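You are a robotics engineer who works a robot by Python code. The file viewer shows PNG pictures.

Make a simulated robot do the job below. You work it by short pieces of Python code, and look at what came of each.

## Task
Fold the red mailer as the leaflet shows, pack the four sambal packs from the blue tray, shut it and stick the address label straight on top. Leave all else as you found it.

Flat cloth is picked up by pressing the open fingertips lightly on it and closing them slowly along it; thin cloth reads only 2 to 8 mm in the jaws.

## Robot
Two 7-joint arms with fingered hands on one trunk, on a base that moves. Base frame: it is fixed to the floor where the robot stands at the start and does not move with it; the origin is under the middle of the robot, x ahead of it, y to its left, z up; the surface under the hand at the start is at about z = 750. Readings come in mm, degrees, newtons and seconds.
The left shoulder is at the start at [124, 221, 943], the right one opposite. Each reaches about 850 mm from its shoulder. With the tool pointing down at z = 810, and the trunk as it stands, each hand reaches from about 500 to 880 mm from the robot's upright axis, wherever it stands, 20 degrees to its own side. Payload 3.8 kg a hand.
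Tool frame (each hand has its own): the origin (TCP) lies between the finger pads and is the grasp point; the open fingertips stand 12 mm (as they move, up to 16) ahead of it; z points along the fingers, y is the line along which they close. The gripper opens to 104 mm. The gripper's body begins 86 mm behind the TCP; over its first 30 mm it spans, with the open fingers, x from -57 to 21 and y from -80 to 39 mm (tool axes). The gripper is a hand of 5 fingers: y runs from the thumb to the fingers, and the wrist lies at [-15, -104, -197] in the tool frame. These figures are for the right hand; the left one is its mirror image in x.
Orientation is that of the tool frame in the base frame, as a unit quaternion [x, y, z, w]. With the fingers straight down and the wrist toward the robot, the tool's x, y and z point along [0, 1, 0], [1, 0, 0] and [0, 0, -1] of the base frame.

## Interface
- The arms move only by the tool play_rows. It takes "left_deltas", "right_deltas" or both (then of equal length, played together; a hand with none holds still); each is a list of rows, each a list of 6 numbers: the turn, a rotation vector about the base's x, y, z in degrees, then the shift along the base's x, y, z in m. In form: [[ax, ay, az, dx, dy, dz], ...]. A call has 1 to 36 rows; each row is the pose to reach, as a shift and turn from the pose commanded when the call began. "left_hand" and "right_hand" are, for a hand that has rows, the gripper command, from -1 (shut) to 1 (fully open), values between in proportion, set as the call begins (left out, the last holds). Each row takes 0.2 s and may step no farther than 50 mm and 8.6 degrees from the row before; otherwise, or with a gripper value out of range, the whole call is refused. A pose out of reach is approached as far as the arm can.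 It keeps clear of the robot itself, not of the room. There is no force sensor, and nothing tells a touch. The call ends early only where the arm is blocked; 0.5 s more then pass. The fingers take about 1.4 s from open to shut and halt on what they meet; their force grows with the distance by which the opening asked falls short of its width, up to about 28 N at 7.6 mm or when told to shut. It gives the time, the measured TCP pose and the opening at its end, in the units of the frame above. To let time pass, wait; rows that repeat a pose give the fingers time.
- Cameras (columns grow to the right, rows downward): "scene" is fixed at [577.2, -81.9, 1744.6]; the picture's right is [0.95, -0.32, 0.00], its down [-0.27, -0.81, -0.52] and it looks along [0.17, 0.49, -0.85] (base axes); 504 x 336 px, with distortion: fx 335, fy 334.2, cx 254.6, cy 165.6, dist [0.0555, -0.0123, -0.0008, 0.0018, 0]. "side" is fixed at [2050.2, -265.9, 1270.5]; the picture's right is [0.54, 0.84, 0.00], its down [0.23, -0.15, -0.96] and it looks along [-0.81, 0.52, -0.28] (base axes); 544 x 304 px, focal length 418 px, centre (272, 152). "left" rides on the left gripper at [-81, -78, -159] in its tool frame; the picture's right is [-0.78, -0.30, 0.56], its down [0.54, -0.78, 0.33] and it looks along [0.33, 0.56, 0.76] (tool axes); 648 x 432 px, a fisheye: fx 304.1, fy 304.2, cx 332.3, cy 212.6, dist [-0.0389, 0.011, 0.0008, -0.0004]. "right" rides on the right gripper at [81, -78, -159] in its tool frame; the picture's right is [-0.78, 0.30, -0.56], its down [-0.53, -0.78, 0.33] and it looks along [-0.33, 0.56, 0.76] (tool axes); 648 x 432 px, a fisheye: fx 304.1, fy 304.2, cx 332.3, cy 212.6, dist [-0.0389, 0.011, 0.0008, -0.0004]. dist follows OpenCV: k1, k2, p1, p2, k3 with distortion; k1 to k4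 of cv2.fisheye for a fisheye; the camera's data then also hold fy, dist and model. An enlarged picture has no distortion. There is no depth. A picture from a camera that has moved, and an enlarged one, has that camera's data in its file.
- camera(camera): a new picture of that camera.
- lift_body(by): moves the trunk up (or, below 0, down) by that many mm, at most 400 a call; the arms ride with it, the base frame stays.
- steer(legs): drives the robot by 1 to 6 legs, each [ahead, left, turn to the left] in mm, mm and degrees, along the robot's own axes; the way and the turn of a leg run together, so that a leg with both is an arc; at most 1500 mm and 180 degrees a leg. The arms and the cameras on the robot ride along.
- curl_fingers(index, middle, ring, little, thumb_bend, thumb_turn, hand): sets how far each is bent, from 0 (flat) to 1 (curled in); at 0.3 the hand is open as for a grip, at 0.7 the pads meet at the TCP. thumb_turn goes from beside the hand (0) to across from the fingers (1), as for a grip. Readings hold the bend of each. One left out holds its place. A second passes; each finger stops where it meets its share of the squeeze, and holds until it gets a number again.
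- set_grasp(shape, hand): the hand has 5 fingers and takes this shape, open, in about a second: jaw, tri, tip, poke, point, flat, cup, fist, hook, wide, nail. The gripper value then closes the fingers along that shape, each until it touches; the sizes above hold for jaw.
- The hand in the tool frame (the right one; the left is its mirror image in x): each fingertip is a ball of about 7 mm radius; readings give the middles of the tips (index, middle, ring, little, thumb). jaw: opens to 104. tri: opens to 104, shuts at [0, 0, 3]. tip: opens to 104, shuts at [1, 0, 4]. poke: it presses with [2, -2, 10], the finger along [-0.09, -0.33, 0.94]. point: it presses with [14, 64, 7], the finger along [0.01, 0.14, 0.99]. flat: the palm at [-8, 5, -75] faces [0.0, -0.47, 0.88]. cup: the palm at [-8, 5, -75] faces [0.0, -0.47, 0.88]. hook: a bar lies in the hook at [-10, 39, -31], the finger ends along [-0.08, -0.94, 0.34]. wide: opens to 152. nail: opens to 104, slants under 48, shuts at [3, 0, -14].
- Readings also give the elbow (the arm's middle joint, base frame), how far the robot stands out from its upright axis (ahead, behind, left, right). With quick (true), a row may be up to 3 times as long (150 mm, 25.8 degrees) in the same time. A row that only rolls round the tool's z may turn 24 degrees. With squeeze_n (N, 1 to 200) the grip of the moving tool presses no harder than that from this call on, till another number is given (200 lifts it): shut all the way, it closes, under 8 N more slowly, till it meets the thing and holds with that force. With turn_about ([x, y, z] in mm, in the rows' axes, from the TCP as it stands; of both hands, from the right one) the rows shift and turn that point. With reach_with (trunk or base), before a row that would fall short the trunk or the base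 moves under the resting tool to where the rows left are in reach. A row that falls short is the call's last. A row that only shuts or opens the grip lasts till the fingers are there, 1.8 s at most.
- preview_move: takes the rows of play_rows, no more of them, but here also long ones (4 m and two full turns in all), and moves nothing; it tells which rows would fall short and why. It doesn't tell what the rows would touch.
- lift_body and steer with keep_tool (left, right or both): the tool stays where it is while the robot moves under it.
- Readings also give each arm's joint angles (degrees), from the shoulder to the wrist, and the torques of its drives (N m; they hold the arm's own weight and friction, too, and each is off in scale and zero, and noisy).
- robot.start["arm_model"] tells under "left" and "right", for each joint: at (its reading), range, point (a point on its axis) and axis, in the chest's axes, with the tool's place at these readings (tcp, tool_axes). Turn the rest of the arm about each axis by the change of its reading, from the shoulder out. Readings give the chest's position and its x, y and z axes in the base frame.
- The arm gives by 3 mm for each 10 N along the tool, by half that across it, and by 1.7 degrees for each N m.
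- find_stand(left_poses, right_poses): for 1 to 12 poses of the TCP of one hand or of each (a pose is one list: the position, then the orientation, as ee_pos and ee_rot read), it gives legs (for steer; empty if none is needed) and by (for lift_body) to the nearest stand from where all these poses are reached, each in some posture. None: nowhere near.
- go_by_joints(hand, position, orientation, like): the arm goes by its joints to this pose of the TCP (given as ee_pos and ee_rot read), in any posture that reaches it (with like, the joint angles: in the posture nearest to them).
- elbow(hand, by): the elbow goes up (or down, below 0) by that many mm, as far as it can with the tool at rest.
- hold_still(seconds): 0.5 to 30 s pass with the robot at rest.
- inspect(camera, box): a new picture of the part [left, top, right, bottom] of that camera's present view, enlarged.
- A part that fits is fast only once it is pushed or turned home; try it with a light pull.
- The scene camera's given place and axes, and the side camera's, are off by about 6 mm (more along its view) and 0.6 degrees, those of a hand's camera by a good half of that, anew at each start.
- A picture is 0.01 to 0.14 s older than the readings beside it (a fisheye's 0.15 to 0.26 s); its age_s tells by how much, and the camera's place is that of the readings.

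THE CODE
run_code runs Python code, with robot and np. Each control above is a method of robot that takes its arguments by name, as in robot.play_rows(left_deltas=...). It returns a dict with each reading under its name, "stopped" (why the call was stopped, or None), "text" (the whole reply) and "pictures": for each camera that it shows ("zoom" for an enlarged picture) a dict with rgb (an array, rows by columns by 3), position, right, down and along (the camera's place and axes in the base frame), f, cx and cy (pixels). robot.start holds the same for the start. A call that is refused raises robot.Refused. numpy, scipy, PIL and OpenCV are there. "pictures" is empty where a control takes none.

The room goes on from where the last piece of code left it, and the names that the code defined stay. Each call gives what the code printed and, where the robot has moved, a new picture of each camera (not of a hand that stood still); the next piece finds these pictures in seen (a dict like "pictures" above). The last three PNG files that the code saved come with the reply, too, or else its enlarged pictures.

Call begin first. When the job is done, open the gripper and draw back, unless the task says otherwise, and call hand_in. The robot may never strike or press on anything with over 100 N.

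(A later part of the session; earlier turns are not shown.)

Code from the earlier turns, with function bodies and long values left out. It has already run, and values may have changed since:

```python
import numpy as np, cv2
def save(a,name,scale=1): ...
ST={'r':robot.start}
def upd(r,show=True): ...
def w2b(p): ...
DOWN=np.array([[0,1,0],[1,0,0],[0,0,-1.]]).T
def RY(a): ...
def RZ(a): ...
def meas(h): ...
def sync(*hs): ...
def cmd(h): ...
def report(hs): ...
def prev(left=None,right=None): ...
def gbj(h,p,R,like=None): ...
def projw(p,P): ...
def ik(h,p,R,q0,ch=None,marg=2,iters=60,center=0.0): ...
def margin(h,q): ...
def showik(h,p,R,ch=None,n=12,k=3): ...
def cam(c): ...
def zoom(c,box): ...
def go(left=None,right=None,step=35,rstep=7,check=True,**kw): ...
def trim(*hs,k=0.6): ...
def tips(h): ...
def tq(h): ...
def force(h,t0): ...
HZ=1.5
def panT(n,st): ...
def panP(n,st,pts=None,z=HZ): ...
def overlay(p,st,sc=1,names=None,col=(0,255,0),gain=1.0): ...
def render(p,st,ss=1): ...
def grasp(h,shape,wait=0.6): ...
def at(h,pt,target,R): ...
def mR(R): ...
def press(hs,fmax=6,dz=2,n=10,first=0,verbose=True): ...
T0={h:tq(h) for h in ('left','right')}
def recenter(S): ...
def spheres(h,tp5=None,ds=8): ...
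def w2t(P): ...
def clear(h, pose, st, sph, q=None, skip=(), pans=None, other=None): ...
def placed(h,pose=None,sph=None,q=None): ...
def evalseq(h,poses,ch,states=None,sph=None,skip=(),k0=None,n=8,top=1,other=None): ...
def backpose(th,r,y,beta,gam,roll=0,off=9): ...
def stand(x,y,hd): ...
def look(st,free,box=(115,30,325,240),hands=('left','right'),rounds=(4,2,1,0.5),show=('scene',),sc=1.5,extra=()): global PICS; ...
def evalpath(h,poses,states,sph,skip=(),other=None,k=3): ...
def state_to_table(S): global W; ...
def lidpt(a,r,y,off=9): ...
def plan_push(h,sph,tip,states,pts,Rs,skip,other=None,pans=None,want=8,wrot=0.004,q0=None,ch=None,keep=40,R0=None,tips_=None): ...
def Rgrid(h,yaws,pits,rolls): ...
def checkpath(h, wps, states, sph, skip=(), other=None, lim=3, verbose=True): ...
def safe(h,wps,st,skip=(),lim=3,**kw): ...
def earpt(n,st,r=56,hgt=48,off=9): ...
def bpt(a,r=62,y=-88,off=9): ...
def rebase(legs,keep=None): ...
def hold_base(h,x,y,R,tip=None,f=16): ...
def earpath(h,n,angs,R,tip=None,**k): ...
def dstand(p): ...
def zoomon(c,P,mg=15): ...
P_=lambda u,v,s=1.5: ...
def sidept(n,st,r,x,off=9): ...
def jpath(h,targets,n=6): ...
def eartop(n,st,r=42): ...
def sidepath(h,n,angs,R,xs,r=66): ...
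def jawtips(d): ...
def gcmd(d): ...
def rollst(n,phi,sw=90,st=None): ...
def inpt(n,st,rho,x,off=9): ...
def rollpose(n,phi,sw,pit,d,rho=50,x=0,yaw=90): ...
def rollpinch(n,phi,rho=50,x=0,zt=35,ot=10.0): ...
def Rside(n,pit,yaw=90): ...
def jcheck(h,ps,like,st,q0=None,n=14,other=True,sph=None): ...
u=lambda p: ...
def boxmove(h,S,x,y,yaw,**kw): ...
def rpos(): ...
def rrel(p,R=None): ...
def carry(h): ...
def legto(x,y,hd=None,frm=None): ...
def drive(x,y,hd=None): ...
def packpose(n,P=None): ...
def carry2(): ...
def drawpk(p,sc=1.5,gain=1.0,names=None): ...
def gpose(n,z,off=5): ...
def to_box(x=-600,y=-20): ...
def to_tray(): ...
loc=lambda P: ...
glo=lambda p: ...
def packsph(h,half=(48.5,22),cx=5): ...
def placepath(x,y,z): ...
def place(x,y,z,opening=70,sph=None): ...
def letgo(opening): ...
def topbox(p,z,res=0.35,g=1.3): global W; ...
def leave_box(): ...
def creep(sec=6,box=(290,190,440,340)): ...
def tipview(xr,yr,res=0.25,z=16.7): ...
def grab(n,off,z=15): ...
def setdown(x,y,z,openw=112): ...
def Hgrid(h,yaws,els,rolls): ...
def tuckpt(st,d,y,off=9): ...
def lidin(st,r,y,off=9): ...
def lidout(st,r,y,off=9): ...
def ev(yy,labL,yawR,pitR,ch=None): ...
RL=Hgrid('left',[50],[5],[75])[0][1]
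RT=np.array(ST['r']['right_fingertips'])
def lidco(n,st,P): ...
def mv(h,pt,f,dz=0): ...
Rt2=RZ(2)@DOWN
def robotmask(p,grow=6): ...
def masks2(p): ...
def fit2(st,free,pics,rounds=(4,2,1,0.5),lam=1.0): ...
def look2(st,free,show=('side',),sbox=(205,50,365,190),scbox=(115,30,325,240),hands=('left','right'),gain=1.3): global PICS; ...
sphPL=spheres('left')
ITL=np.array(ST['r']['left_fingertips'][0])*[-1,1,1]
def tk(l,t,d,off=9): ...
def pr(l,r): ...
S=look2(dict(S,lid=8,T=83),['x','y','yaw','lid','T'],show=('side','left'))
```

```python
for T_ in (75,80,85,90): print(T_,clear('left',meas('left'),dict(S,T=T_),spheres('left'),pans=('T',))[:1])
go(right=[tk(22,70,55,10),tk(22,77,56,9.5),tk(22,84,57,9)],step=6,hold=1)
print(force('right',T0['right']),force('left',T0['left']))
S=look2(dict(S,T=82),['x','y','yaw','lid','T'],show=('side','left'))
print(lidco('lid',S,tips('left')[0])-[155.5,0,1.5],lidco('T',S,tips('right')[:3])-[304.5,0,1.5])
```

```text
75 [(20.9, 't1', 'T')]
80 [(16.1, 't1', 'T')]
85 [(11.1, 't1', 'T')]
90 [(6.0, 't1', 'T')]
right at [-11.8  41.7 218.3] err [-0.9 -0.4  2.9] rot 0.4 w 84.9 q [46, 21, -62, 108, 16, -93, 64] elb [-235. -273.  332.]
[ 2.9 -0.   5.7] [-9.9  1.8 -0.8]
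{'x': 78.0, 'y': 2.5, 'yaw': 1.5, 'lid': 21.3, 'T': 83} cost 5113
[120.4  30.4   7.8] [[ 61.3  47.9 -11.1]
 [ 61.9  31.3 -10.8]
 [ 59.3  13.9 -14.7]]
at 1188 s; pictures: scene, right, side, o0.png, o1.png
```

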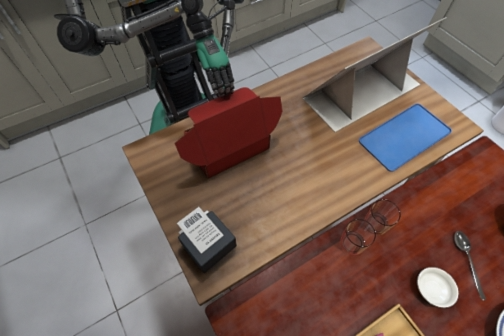

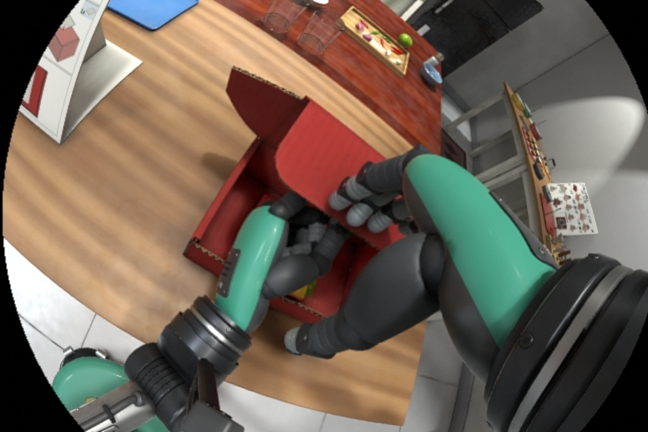

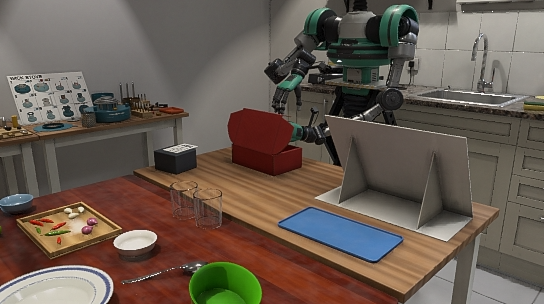

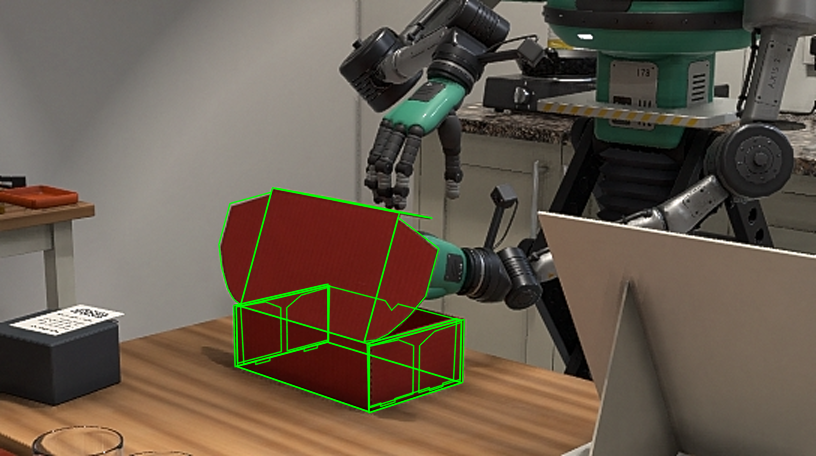

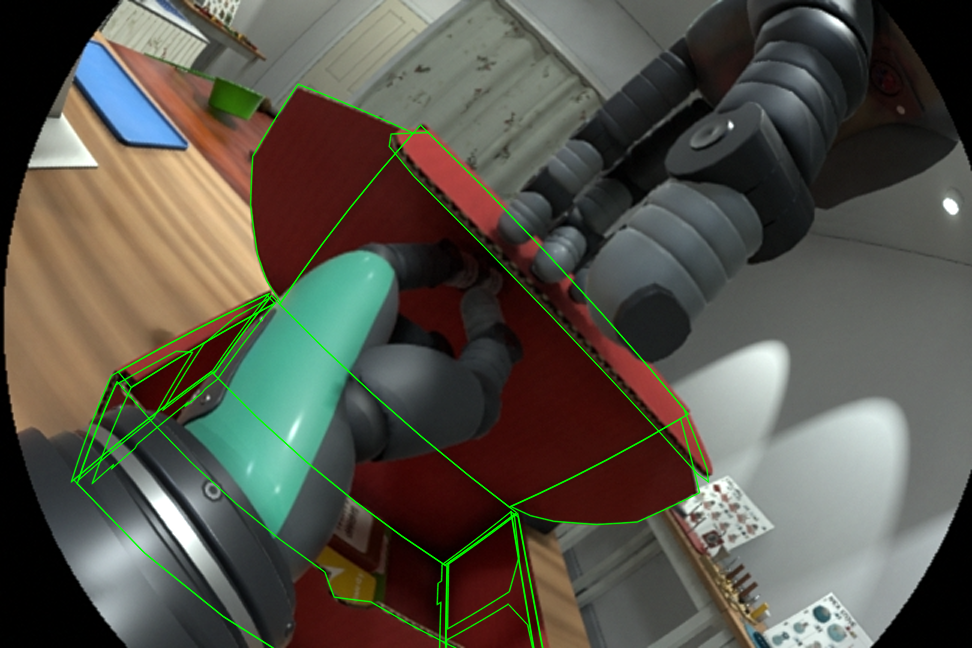

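```python
go(right=[tk(21,88,56,9)],step=5,quiet=True)
p,R=cmd('left'); ax=R[:,2]
w=[(p-ax*25+[-8,0,-4],R),(p-ax*90+[-25,0,5],R),(p-ax*170+[-30,0,35],R)]
print(checkpath('left',w,dict(S,T=88),spheres('left'),skip=[(('i2','i1'),('lid',))],other=placed('right')))
go(left=w,step=15,quiet=True,hold=1)
S=look2(dict(S,T=86),['x','y','yaw','lid','T'],show=('side',))
print(force('right',T0['right']),lidco('T',S,tips('right')[:3])-[304.5,0,1.5])
```

```text
left path [(6.5, 't1', 'T'), (0.7, 'i2', 'T'), (19.4, 'i2', 'T')] q [-10.  36. -42. 100.  59.  45.  44.]
0.7
{'x': 79.0, 'y': 2.5, 'yaw': 2.4, 'lid': 20.2, 'T': 86} cost 10646
[3.1 1.9 3.2] [[ 61.8  49.5  -8.2]
 [ 62.3  32.3  -8. ]
 [ 60.1  15.5 -11.9]]
at 1192 s; pictures: scene, right, left, side, o0.png
```

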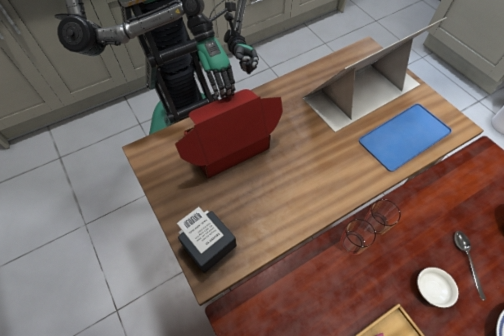

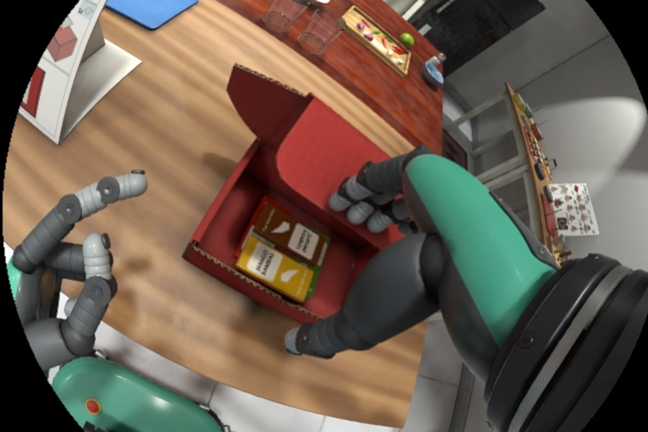

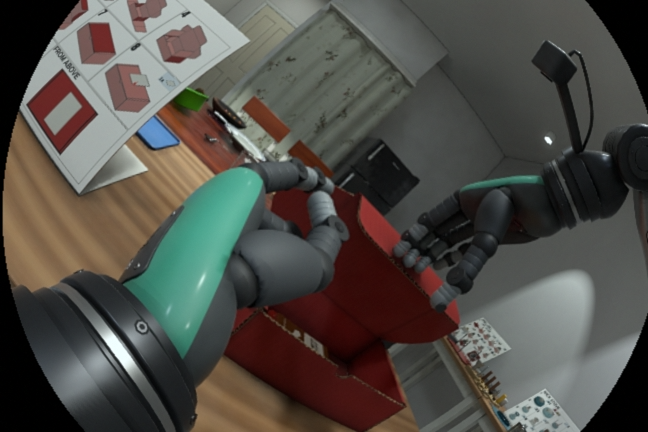

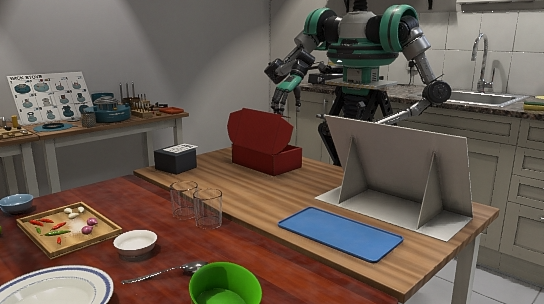

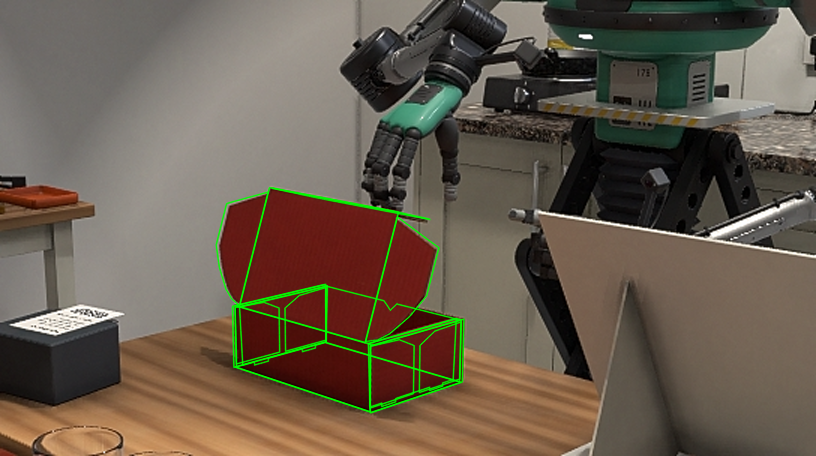

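```python
go(right=[tk(18,93,59,9),tk(15.5,101,58,9)],step=5,hold=2)
S=look2(dict(S,T=99,lid=16),['x','y','yaw','lid','T'],show=('side','left'))
print(force('right',T0['right']),lidco('T',S,tips('right')[:3])-[304.5,0,1.5])
```

```text
right at [  7.7  43.3 213.1] err [-0.6  0.7  3. ] rot 0.1 w 84.6 q [47, 20, -61, 103, 17, -90, 62] elb [-232. -264.  336.]
{'x': 80.5, 'y': 3.5, 'yaw': 1.2, 'lid': 16.8, 'T': 97} cost 10597
[2.8 0.1 3.7] [[ 57.2  48.  -10.3]
 [ 57.4  30.8 -10. ]
 [ 54.4  14.  -13.5]]
at 1193 s; pictures: scene, right, side, o0.png, o1.png
```

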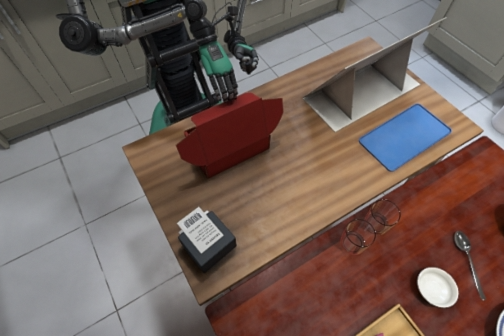

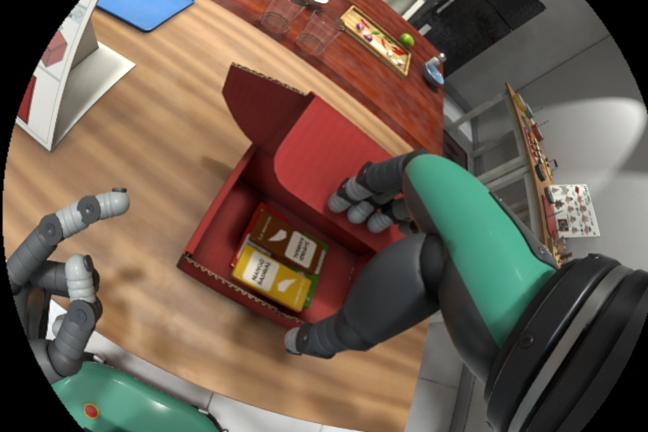

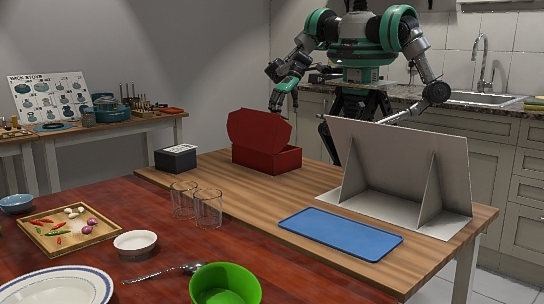

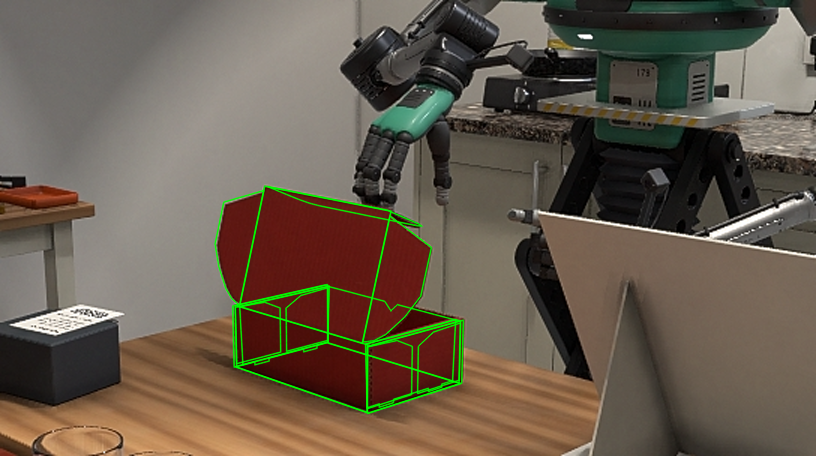

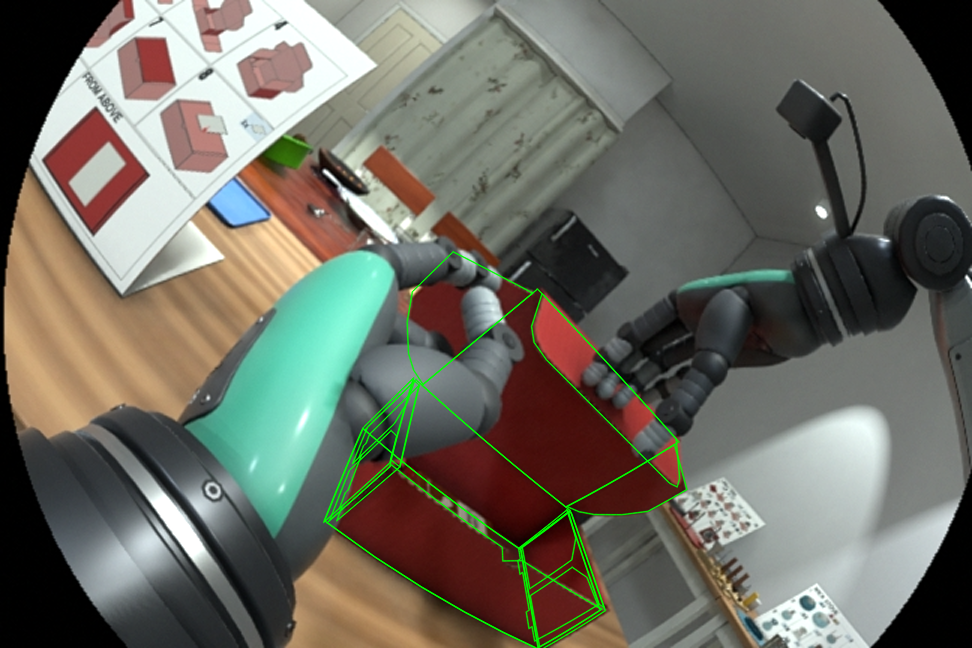

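```python
go(right=[tk(14,106,57,9)],step=5,hold=3,quiet=True)
S=look2(dict(S,T=102,lid=15),['x','y','yaw','lid','T'],show=())
go(right=[tk(10,95,58,9),tk(6,84,58,9),tk(3,72,58,12),tk(2,62,58,25)],step=8,quiet=True)
p,R=cmd('right'); go(right=(p+[-50,-120,30],RZ(12)@DOWN),step=25,hold=3)
S=look2(dict(S,T=78,lid=4),['x','y','yaw','lid','T'],show=('side','right'))
```

```text
{'x': 79.5, 'y': 4.5, 'yaw': 1.2, 'lid': 14.8, 'T': 104.5} cost 10655
right at [  7.  -76.3 314.4] err [-1.8 -2.4  3.3] rot 0.3 w 85.9 q [49, 40, -44, 119, 39, -91, 44] elb [-254. -364.  379.]
{'x': 80.5, 'y': 4.0, 'yaw': 1.5, 'lid': 10.7, 'T': 74.0} cost 9216
at 1200 s; pictures: scene, right, side, o0.png, o1.png
```

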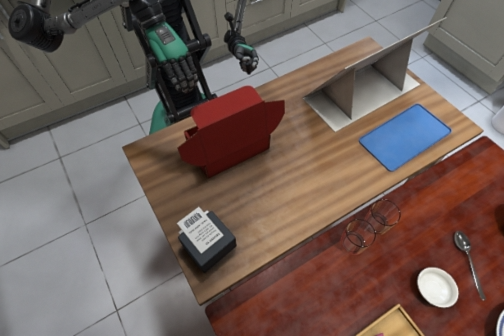

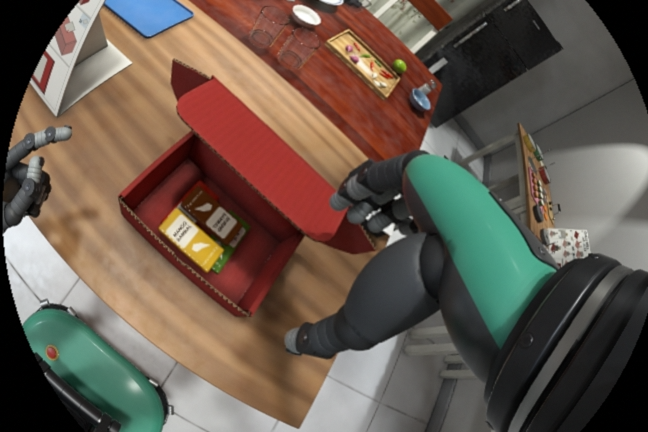

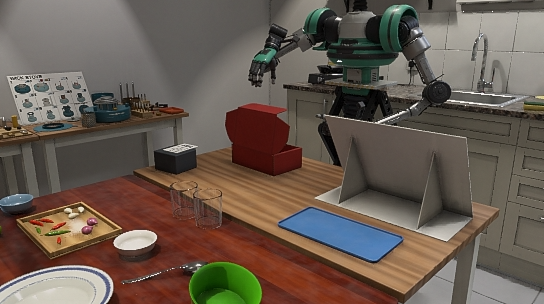

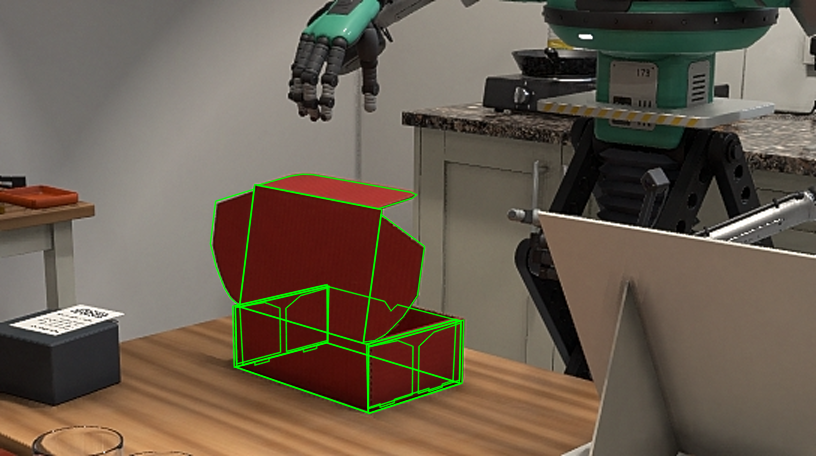

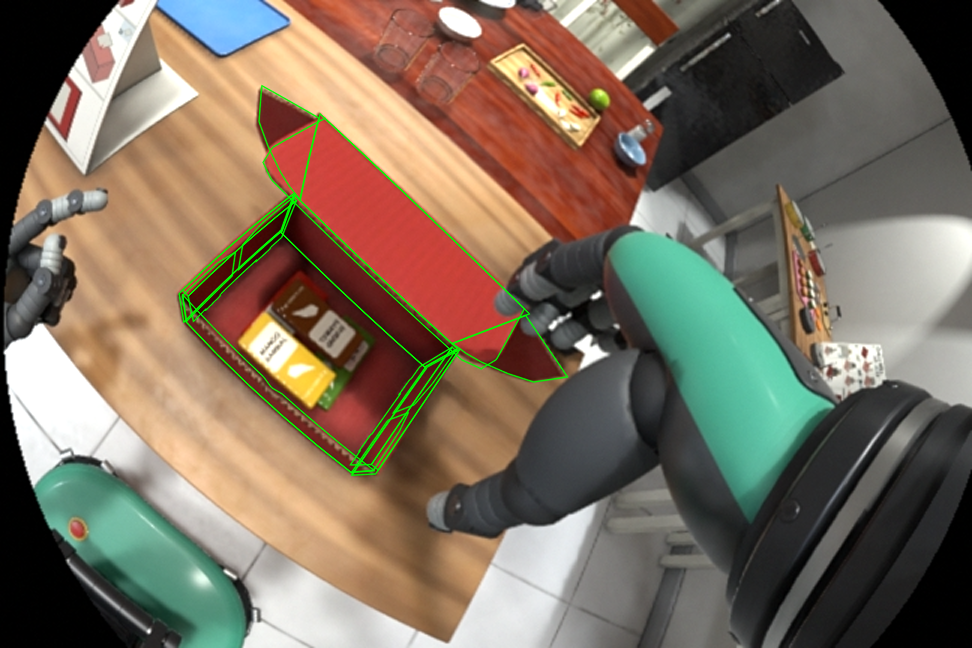

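```python
S=recenter(S); print(rpos(),meas('left')[0],meas('right')[0])
safe('right',[(np.array([-130,-230,290.]),RZ(30)@DOWN)],S,lim=15,step=30,quiet=True)
p,R=cmd('left'); safe('left',[(np.array([-150,200,270.]),R)],S,lim=15,step=30,quiet=True)
upd(robot.lift_body(by=-60)); sync(); rebase([[55,-10,0]]); print(w2t([*rpos()[:2],0]),ST['r']['trunk travel left (down, up)'],ST['r']['stands out'])
grasp('right','point',0.3); grasp('left','jaw',1.4)
S=look2(S,['x','y','yaw','lid','T'],show=('side',)); report(['left','right'])
```

```text
[-559.8   29.2    0.9] [-150.9  127.3  180.3] [-75.6 -78.3 314.4]
right path [(61.9, 'i2', 'T')] q [ 43.  86. -47. 125.  77. -51.  12.]
left path [(111.8, 'i2', 'T')] q [-17.  55. -31. 118.  74.  43.  41.]
robot at [-500.4   21.9] hd 0.7
[-519.8  -16.1    0. ] [-293.0, 163.0] [497.0, 357.0, 495.0, 581.0]
Traceback (most recent call last):
  File "code195", line 5, in <module>
    grasp('right','point',0.3); grasp('left','jaw',1.4)
    ~~~~~^^^^^^^^^^^^^^^^^^^^^
  File "code35", line 4, in grasp
    if wait: r=upd(robot.hold_still(seconds=wait))
                   ~~~~~~~~~~~~~~~~^^^^^^^^^^^^^^
Refused: 0.3 is not a number from 0.5 to 30
at 1207 s; pictures: scene, right, left, side
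```

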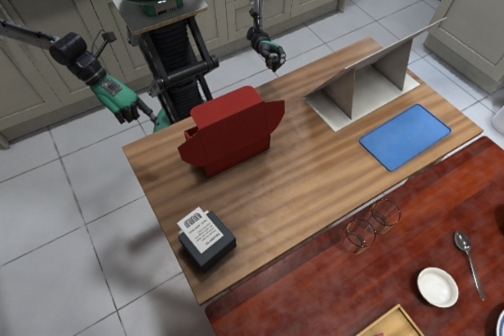

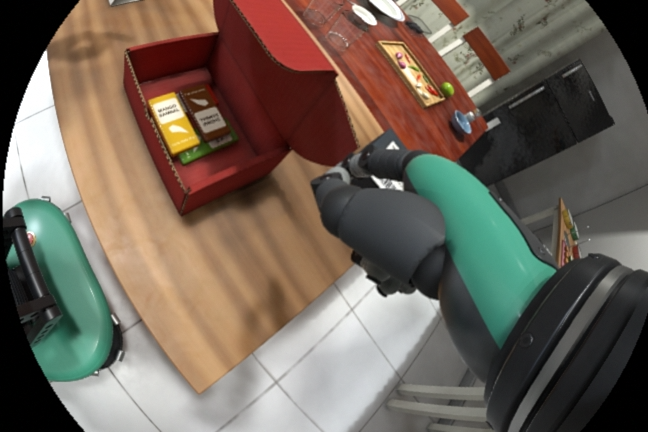

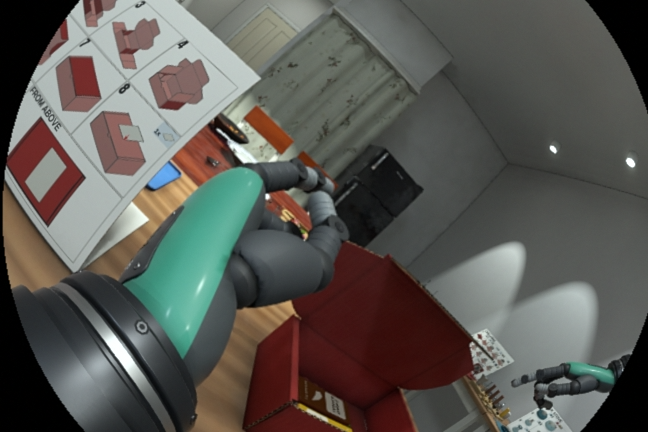

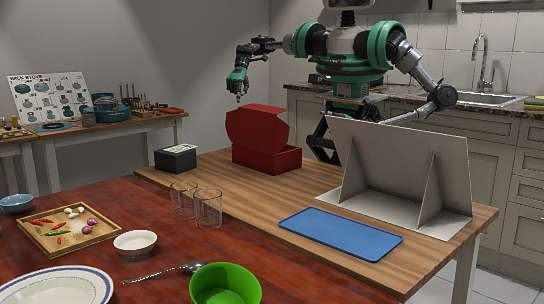

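```python
grasp('left','jaw',1.4)
S=look2(S,['x','y','yaw','lid','T'],show=()); report(['left','right']); print(ST['r']['right_fingertips'])
def wingpt(n,st,r,d,off=9):
    s=1 if n=='L' else -1
    return panP('W'+n,st,[(155.5+r,s*(107.5+d))],z=HZ-off)[0]
R_,t_=panT('base',S)
holdL=(glo([-77.5,22,50]),R_@DOWN); oL=showik('left',*holdL)
oth=placed('left',holdL,spheres('left',jawtips(18)),oL[0][1])
sphPR=spheres('right'); ITR=np.array(ST['r']['right_fingertips'][0])
Ws=[-8,10,30,50,70,88,102]; Ls=[0,6,12,12,10,6,3]
sts=[dict(S,WR=w,lid=l) for w,l in zip(Ws,Ls)]; pts=[wingpt('R',s,76,57) for s in sts]
Rs=Hgrid('right',range(30,111,15),(-45,-30,-15,0),(30,60,90))
pw,qw=plan_push('right',sphPR,ITR,sts,pts,Rs,[(('i2',),('WR',))],other=oth,q0=[20,50,-60,90,30,50,40])
```

```text
left jaw [[-6.3, 58.1, 3.1], [11.1, 58.1, 4.5], [27.5, 59.4, -0.2], [43.0, 57.9, -19.2], [-0.2, -60.1, 2.3]] [0.3, 0.3, 0.3, 0.3, 0.3, 0.97]
{'x': -0.5, 'y': -1, 'yaw': 0.0, 'lid': 11.2, 'T': 74.0} cost 10550
left at [-92.  192.6 209.1] err [ 0.4 -0.1 -0.4] rot 0.0 w 104.0 q [-26, 44, -17, 120, 59, 32, 49] elb [-559.  438.  254.]
right at [ -74.7 -238.7  230.8] err [ 0.4 -0.1 -0.4] rot 0.2 w 95.8 q [18, 87, -19, 128, 77, -52, 12] elb [-428. -491.  441.]
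[[13.8, 63.4, -0.2], [-9.9, -6.8, -57.8], [-25.0, -9.5, -63.5], [-36.5, -10.3, -67.8], [17.6, 31.4, -26.8]]
left marg 33 [ 14.  10. -46. 108. -12. -82.  46.] elb [-401.  273.  178.] wr [-182.   36.  247.]
left marg 14 [  82.   22. -115.  108. -150.   72.  -74.] elb [-202.  332.  391.] wr [-182.   36.  247.]
   0 (105, -30, 60) [  93. -164.  156.] [ 58.  37. -76.  31. -10.  78. 112.] [(0.4, 'i1', 'WR'), (48.9, 'i2', 'lid')]
   1 (105, -30, 60) [  67. -166.  156.] [ 55.  46. -76.  46.  -8.  72. 111.] [(5.4, 'i1', 'WR'), (48.9, 'i2', 'lid')]
   2 (105, -30, 60) [  40. -162.  151.] [ 51.  52. -76.  56.  -7.  67. 109.] [(10.3, 'i1', 'WR'), (48.9, 'i2', 'lid')]
   3 (105, -30, 60) [  23. -152.  147.] [ 49.  55. -76.  63.  -6.  64. 108.] [(13.5, 'i1', 'WR'), (48.9, 'i2', 'lid')]
   4 (105, -30, 60) [  13. -136.  147.] [ 48.  56. -76.  68.  -5.  60. 107.] [(15.0, 'i1', 'WR'), (48.9, 'i2', 'lid')]
   5 (105, -30, 60) [  12. -119.  150.] [ 49.  56. -77.  71.  -4.  57. 107.] [(14.9, 'i1', 'WR'), (48.9, 'i2', 'lid')]
   6 (105, -30, 60) [  14. -105.  153.] [ 50.  56. -78.  73.  -4.  55. 107.] [(14.0, 'i1', 'WR'), (47.4, 'i1', 'lid')]
at 1209 s; pictures: scene, right, left, side, 1122_zoom.png, 1123_zoom.png
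```

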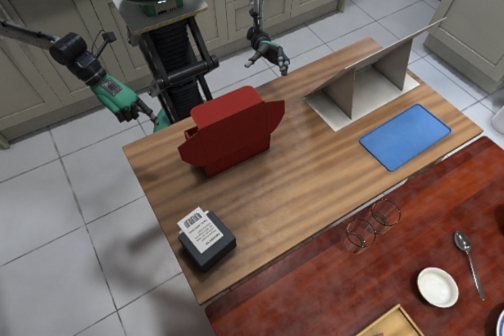

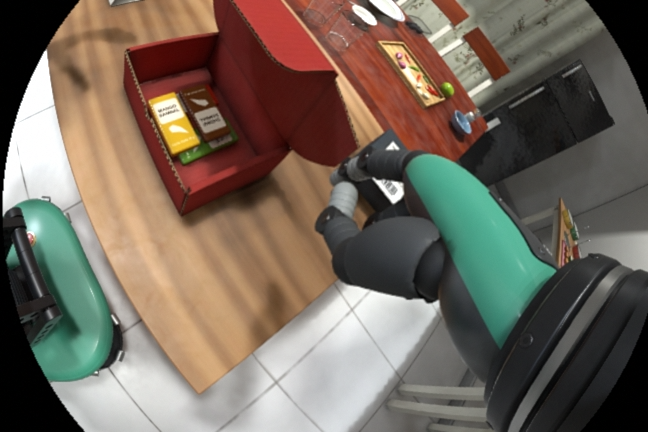

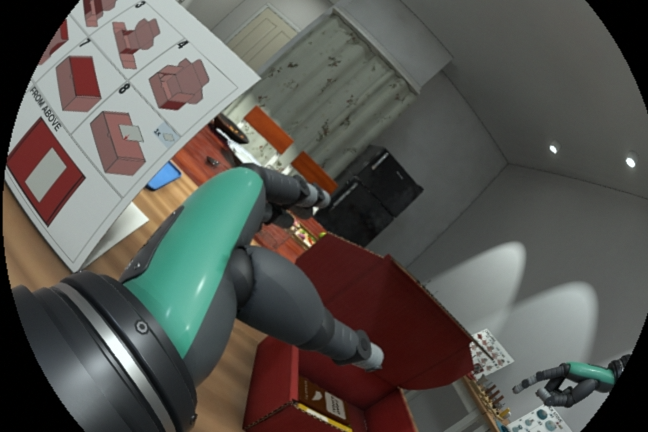

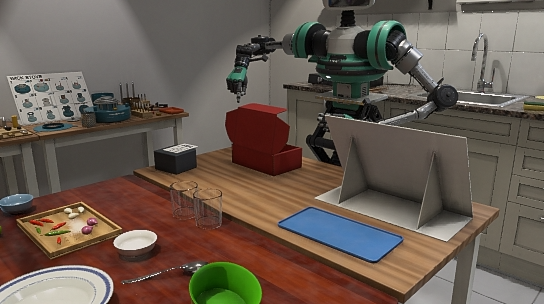

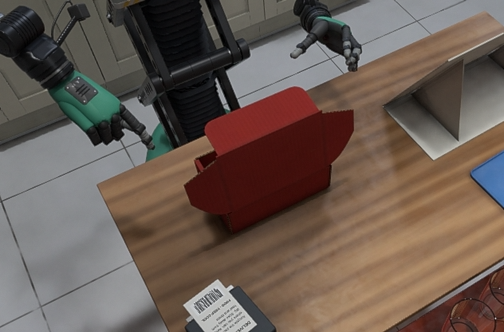

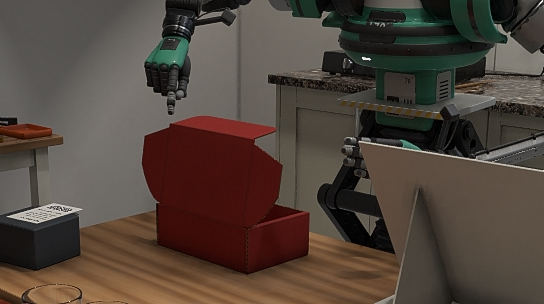

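```python
def flip(h,ps,likes,lim=25):
    for like in likes:
        qt,m=jcheck(h,ps,like,S)
        if m>lim:
            try: gbj(h,*ps,like=qt); return
            except robot.Refused as e: print(e)
    raise RuntimeError('no flip')
safe('left',[(np.array([-100,230,230.]),mR(RZ(55)@RY(-40)@DOWN))],S,lim=15,step=30,quiet=True)
flip('left',(np.array([-100,220,220.]),mR(RZ(35)@DOWN)),[[35,80,-40,130,85,-60,5]])
def hold_front(h,y,f=18):
    R_,t_=panT('base',S); g=lambda p:np.array(p,float)@R_.T+t_; Rp=R_@DOWN
    go(**{h:(None,None),h[0]+'h':gcmd(56)},quiet=True,hold=2)
    safe(h,[(g([-100,np.sign(y)*70,150]),R_@RZ(-np.sign(y)*10)@DOWN),(g([-78,y,110]),Rp),(g([-78,y,66]),Rp)],S,lim=4,step=25,quiet=True,hold=1)
    trim(h); go(**{h:(g([-78,y,52]),Rp)},step=6,hold=1,quiet=True); T0[h]=tq(h)
    go(**{h:(None,None),h[0]+'h':-1},squeeze_n=25,hold=6); print(((tips(h)-t_)@R_).round().tolist(),force(h,T0[h]))
    press((h,),f,dz=2,n=7,first=1,verbose=True)
hold_front('left',22)
S=look2(S,['x','y','yaw','lid','T'],show=('right',))
```

```text
left path [(100.8, 'r2', 'WL')] q [ 11.  98. -39. 124.  25.  27.  45.]
left to [ 38.  78. -40. 133.  69. -58.  17.] ep 0 worst (65.4, 'i2', 'WL') box [-100.  220.  220.] [-12. 251. 265.]
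left at [-100.3  219.2  221.4] err [-0.3 -0.8  1.4] rot 0.3 w 103.5 q [36, 77, -37, 134, 68, -58, 18] elb [-412.  524.  402.]
left path [(25.9, 'm0', 'T'), (23.0, 'palm', 'T'), (16.4, 'm2', 'F')] q [ 36.  24. -67. 110.   5. -86.  68.]
left at [-79.   21.4  51.7] err [-0.5  0.4 -0.3] rot 0.0 w 0.0 q [35, 24, -67, 108, 4, -84, 68] elb [-319.  336.  227.]
[[-74.0, 15.0, 48.0], [-73.0, 35.0, 48.0], [-73.0, 49.0, 51.0], [-74.0, 65.0, 64.0], [-86.0, 21.0, 49.0]] [-1.   0.5  1. ]
left cmd z 49.0 meas 51.5 tips z [48.1 47.6 51.  64.7 48.5] f [-3.   0.2  5.6]
left cmd z 47.0 meas 51.3 tips z [47.9 47.4 51.3 64.4 48.3] f [-4.5  1.9 10.4]
left cmd z 45.0 meas 51.4 tips z [48.  47.9 51.4 64.5 48.4] f [-3.9  2.1 12.8]
left cmd z 43.0 meas 51.1 tips z [48.2 47.1 51.2 64.2 48. ] f [-3.6  3.4 16.2]
left cmd z 41.0 meas 50.9 tips z [47.9 48.2 51.2 64.1 47.8] f [-4.4  5.8 20.8]
{'x': -1.0, 'y': 0.0, 'yaw': 1.5, 'lid': 10.4, 'T': 74.8} cost 12770
at 1228 s; pictures: scene, left, side, o0.png
```

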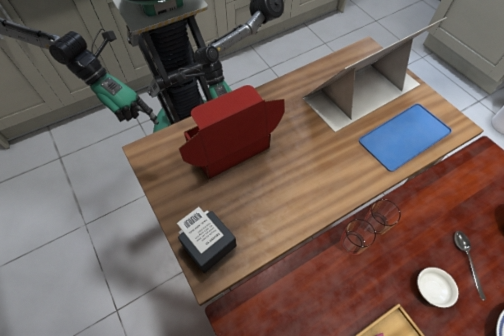

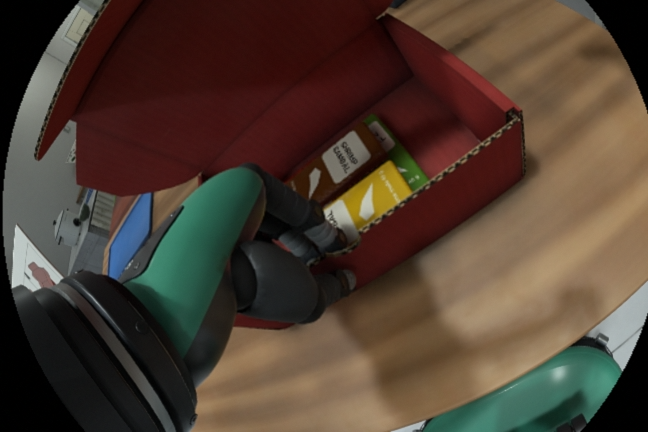

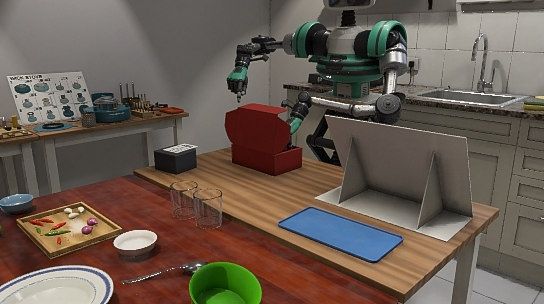

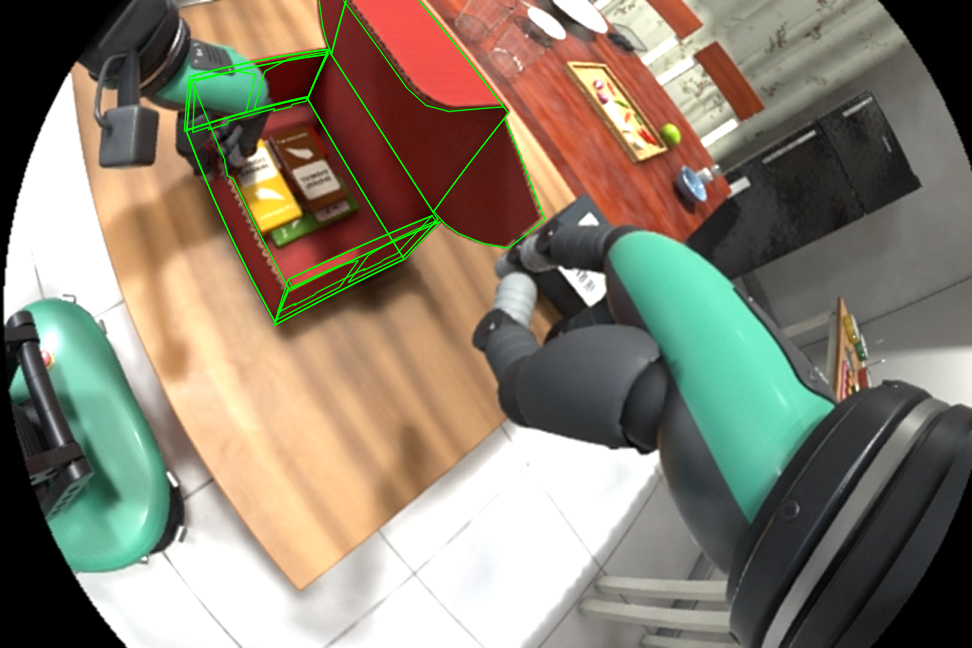

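```python
Rw=Hgrid('right',[96],[-30],[60])[0][1]; Rb_=Hgrid('right',[62],[-30],[60])[0][1]
flip('right',at('right',ITR,[-10,-230,215],Rb_),[[25,75,-60,110,20,35,70],[40,85,-70,110,10,35,80]])
R_,t_=panT('base',S)
angs=[16,8,0,-8,-16]
w=[at('right',ITR,lidin(dict(S,lid=a),95,-80,off=8),Rb_) for a in angs]
w0=at('right',ITR,lidin(dict(S,lid=22),95,-150,off=20),Rb_)
sts=[S,S]+[dict(S,lid=a) for a in angs[1:]]
m=checkpath('right',[w0]+w,sts,spheres('right'),skip=[(('i2',),('lid',))],other=placed('left')); assert m>3
go(right=[w0,w[0]],step=20,quiet=True); go(right=w[1:],step=8,hold=3)
S=look2(dict(S,lid=-15),['x','y','yaw','lid'],show=())
go(right=[w[2],w[0],w0],step=15,quiet=True,hold=2)
S=look2(dict(S,lid=0),['x','y','yaw','lid','T'],show=('side',))
```

```text
right to [  8.  90. -50. 116.  77.  32.  40.] ep 0 worst (44.2, 'i2', 'WR') box [ -70. -229.  177.] [ -47. -200.  225.]
right at [ -62.1 -226.6  178.1] err [ 0.5 -0.   1. ] rot 0.1 w 95.8 q [-6, 90, -36, 117, 77, 32, 40] elb [-440. -489.  442.]
right path [(30.1, 'i2', 'WR'), (17.3, 'i2', 'WR'), (9.6, 'i1', 'lid'), (10.3, 'i1', 'lid'), (10.7, 'i1', 'lid'), (10.9, 'i1', 'lid')] q [  8.  34. -25. 100.  59.  -7.  22.]
right at [ 42.1 -72.7 137.1] err [-1.4  1.4  1. ] rot 0.2 w 0.0 q [19, 46, -44, 100, 117, 8, -22] elb [-387. -397.  258.]
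{'x': 1.0, 'y': 0.0, 'yaw': 1.3, 'lid': -14.5} cost 18093
{'x': 0.0, 'y': 0.0, 'yaw': 1.3, 'lid': -7.9, 'T': 79.8} cost 14418
at 1238 s; pictures: scene, right, side, o0.png
```

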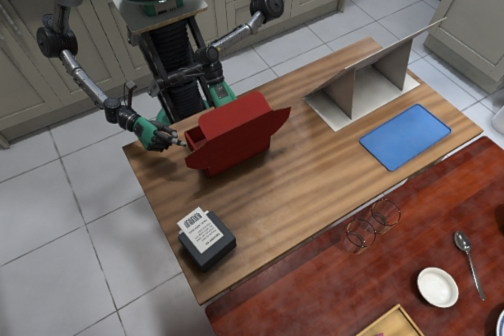

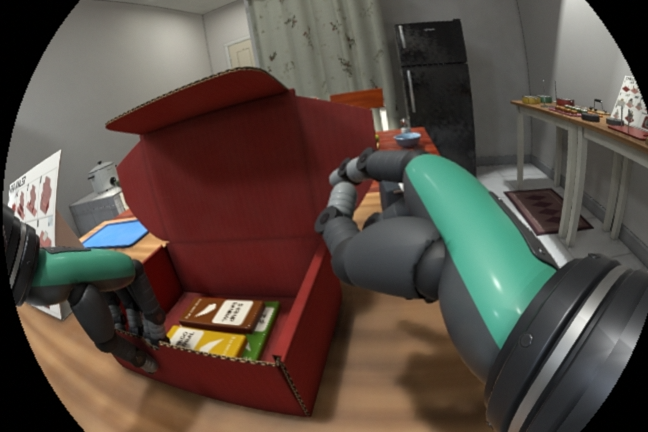

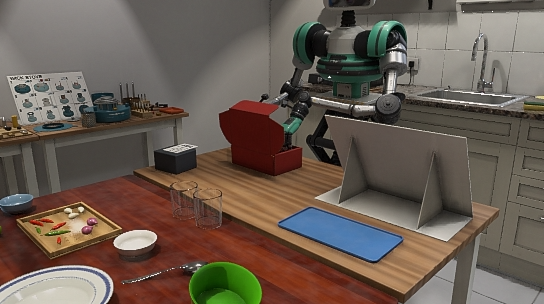

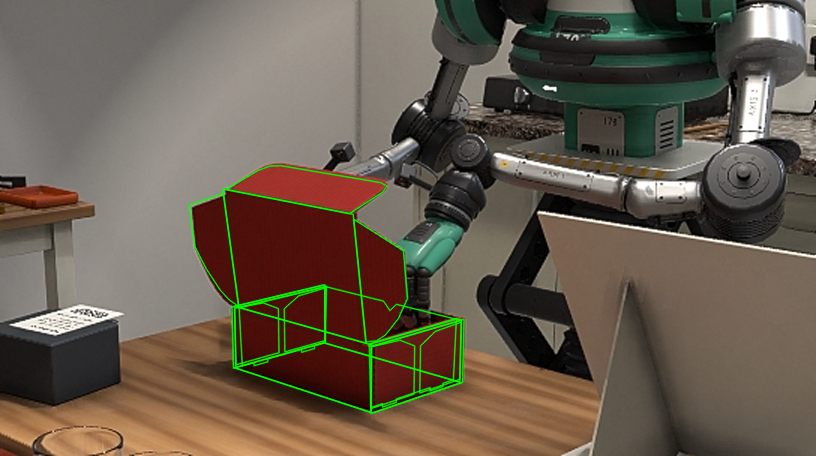

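```python
S['T']=74
Rw=Hgrid('right',[90],[-30],[60])[0][1]
def wp_(n,W_,l,r=76,d=58,off=9,R=None):
    h='right' if n=='R' else 'left'; return at(h,ITR if n=='R' else ITL,wingpt(n,dict(S,**{'W'+n:W_,'lid':l}),r,d,off),Rw if R is None else R)
a0=at('right',ITR,[40,-205,165],Hgrid('right',[78],[-30],[60])[0][1]); a1=at('right',ITR,[103,-205,160],Rw); a2=wp_('R',0,-8,off=20)
m=checkpath('right',[a0,a1,a2],S,spheres('right'),other=placed('left')); prev(right=[a0,a1,a2]); assert m>3
go(right=[a0,a1,a2],step=25,hold=1); trim('right'); T0['right']=tq('right')
seq=[(0,-8),(10,-3),(22,2),(36,5),(50,5)]
go(right=[wp_('R',W_,l) for W_,l in seq],step=8,hold=1)
S=look2(dict(S,WR=48,lid=5),['x','y','yaw','lid','WR'],show=('side','right','left'))
print(lidco('WR',S,tips('right')[0])-[155.5,-107.5,1.5])
```

```text
right path [(48.9, 'i2', 'WR'), (20.4, 'i2', 'WR'), (5.6, 'i1', 'WR')] q [ 27.  18.   8.  57.  97. -73. -45.]
every row is in reach
right fingertips at the last pose, as now bent (base frame): [[567.0, 433.0, 911.0], [480.0, 465.0, 892.0], [470.0, 457.0, 882.0], [463.0, 450.0, 875.0], [531.0, 456.0, 914.0]]
right at [  63.  -184.5  113.9] err [ 0.3  0.1 -1.2] rot 0.3 w 0.0 q [28, 29, -10, 57, 116, -64, -48] elb [-333. -332.  234.]
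right at [ -12.6 -172.   114.9] err [ 0.4  0.5 -0. ] rot 0.4 w 95.8 q [8, 32, -4, 81, 117, -58, -42] elb [-418. -355.  214.]
{'x': -0.5, 'y': 0.0, 'yaw': 1.5, 'lid': 15.2, 'WR': 39.5} cost 11729
[ 79.9 -51.4  -8.2]
at 1243 s; pictures: scene, right, side, o0.png, o1.png, o2.png
```

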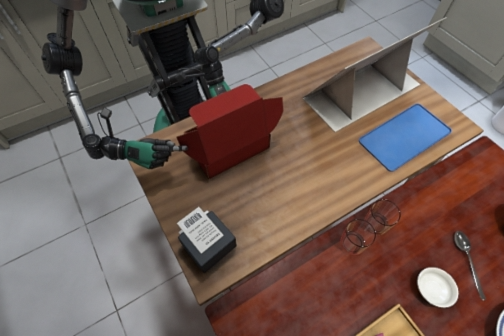

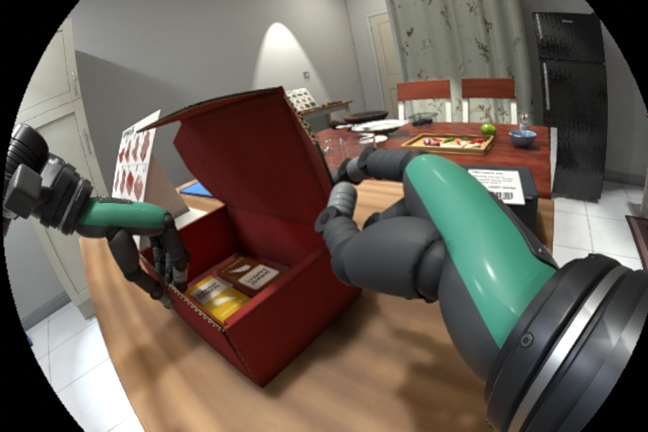

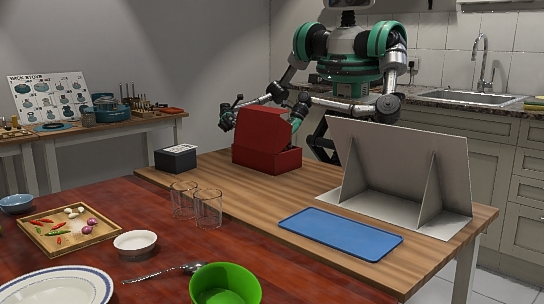

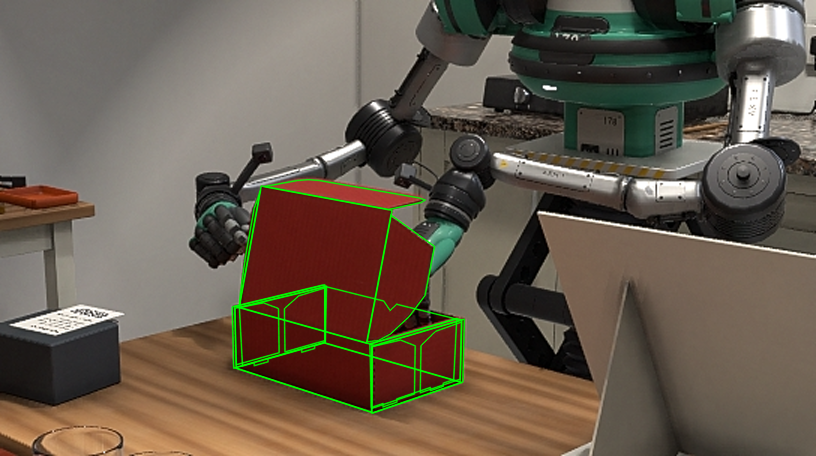

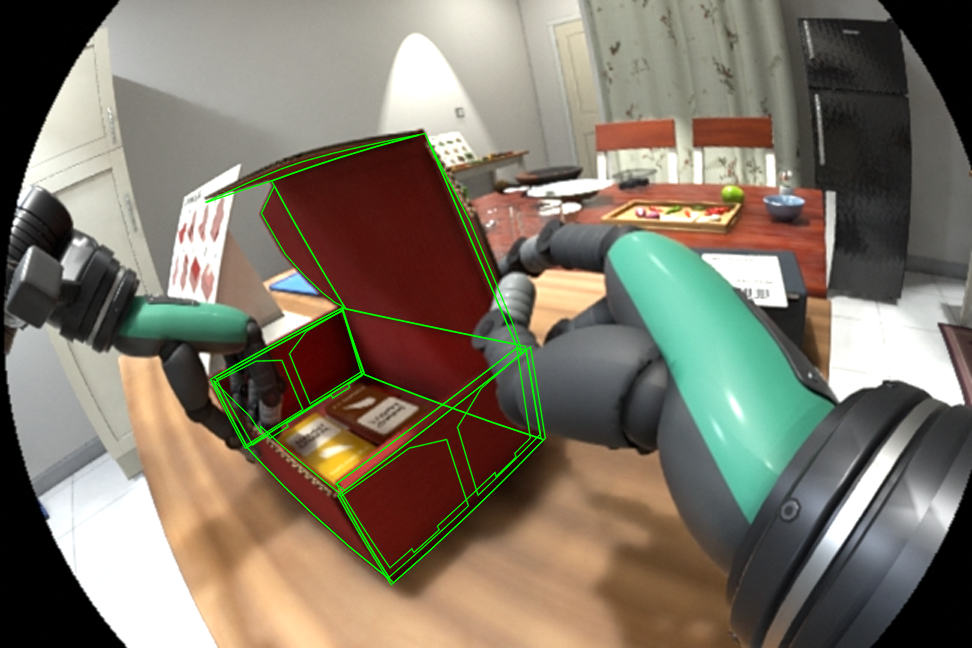

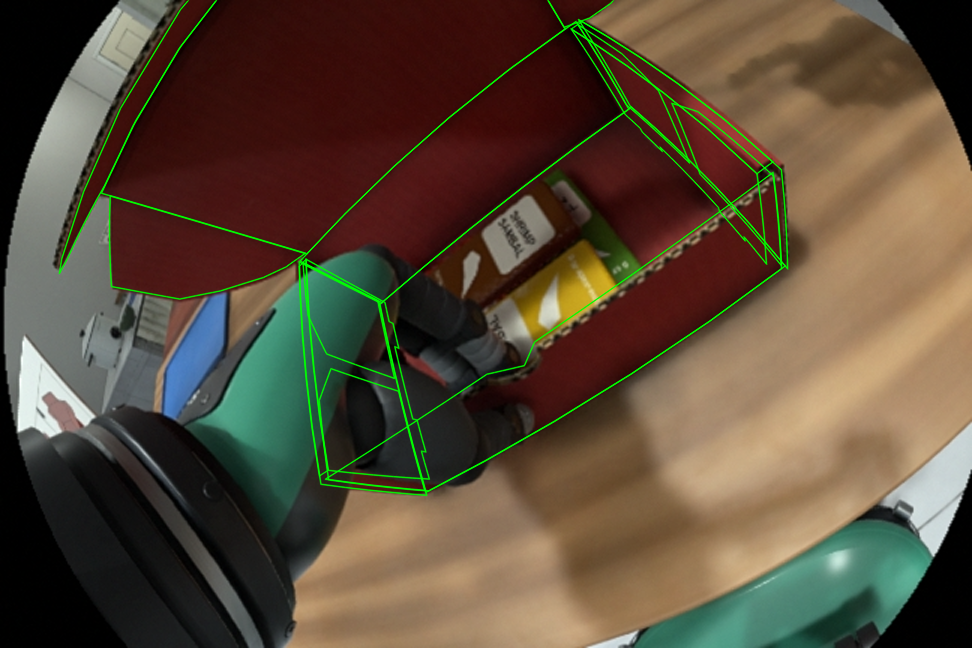

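```python
seq=[(52,16,54),(65,15,55),(78,13,55),(90,11,55),(101,9,55)]
w=[wp_('R',W_,l,r=79,d=d) for W_,l,d in seq]
print(checkpath('right',w,[dict(S,WR=a,lid=b) for a,b,c in seq],spheres('right'),skip=[(('i2',),('WR',))],other=placed('left')))
go(right=w[:3],step=8,hold=1)
S=look2(dict(S,WR=76,lid=14),['x','y','yaw','lid','WR'],show=('right',))
print(lidco('WR',S,tips('right')[0])-[155.5,-107.5,1.5])
```

```text
right path [(11.2, 'i1', 'WR'), (13.3, 'i1', 'WR'), (14.6, 'i1', 'WR'), (15.3, 'i1', 'WR'), (15.4, 'i1', 'WR')] q [  2.  20.   4.  90. 101. -62. -37.]
11.2
right at [ -36.  -149.4  109.6] err [ 1.  -0.3  1.7] rot 0.5 w 0.0 q [2, 32, -4, 87, 117, -55, -43] elb [-441. -353.  212.]
{'x': -1.0, 'y': 0.5, 'yaw': 1.6, 'lid': 16.1, 'WR': 72.5} cost 12363
[ 83.  -51.4  -5.8]
at 1245 s; pictures: scene, right, side, o0.png
```

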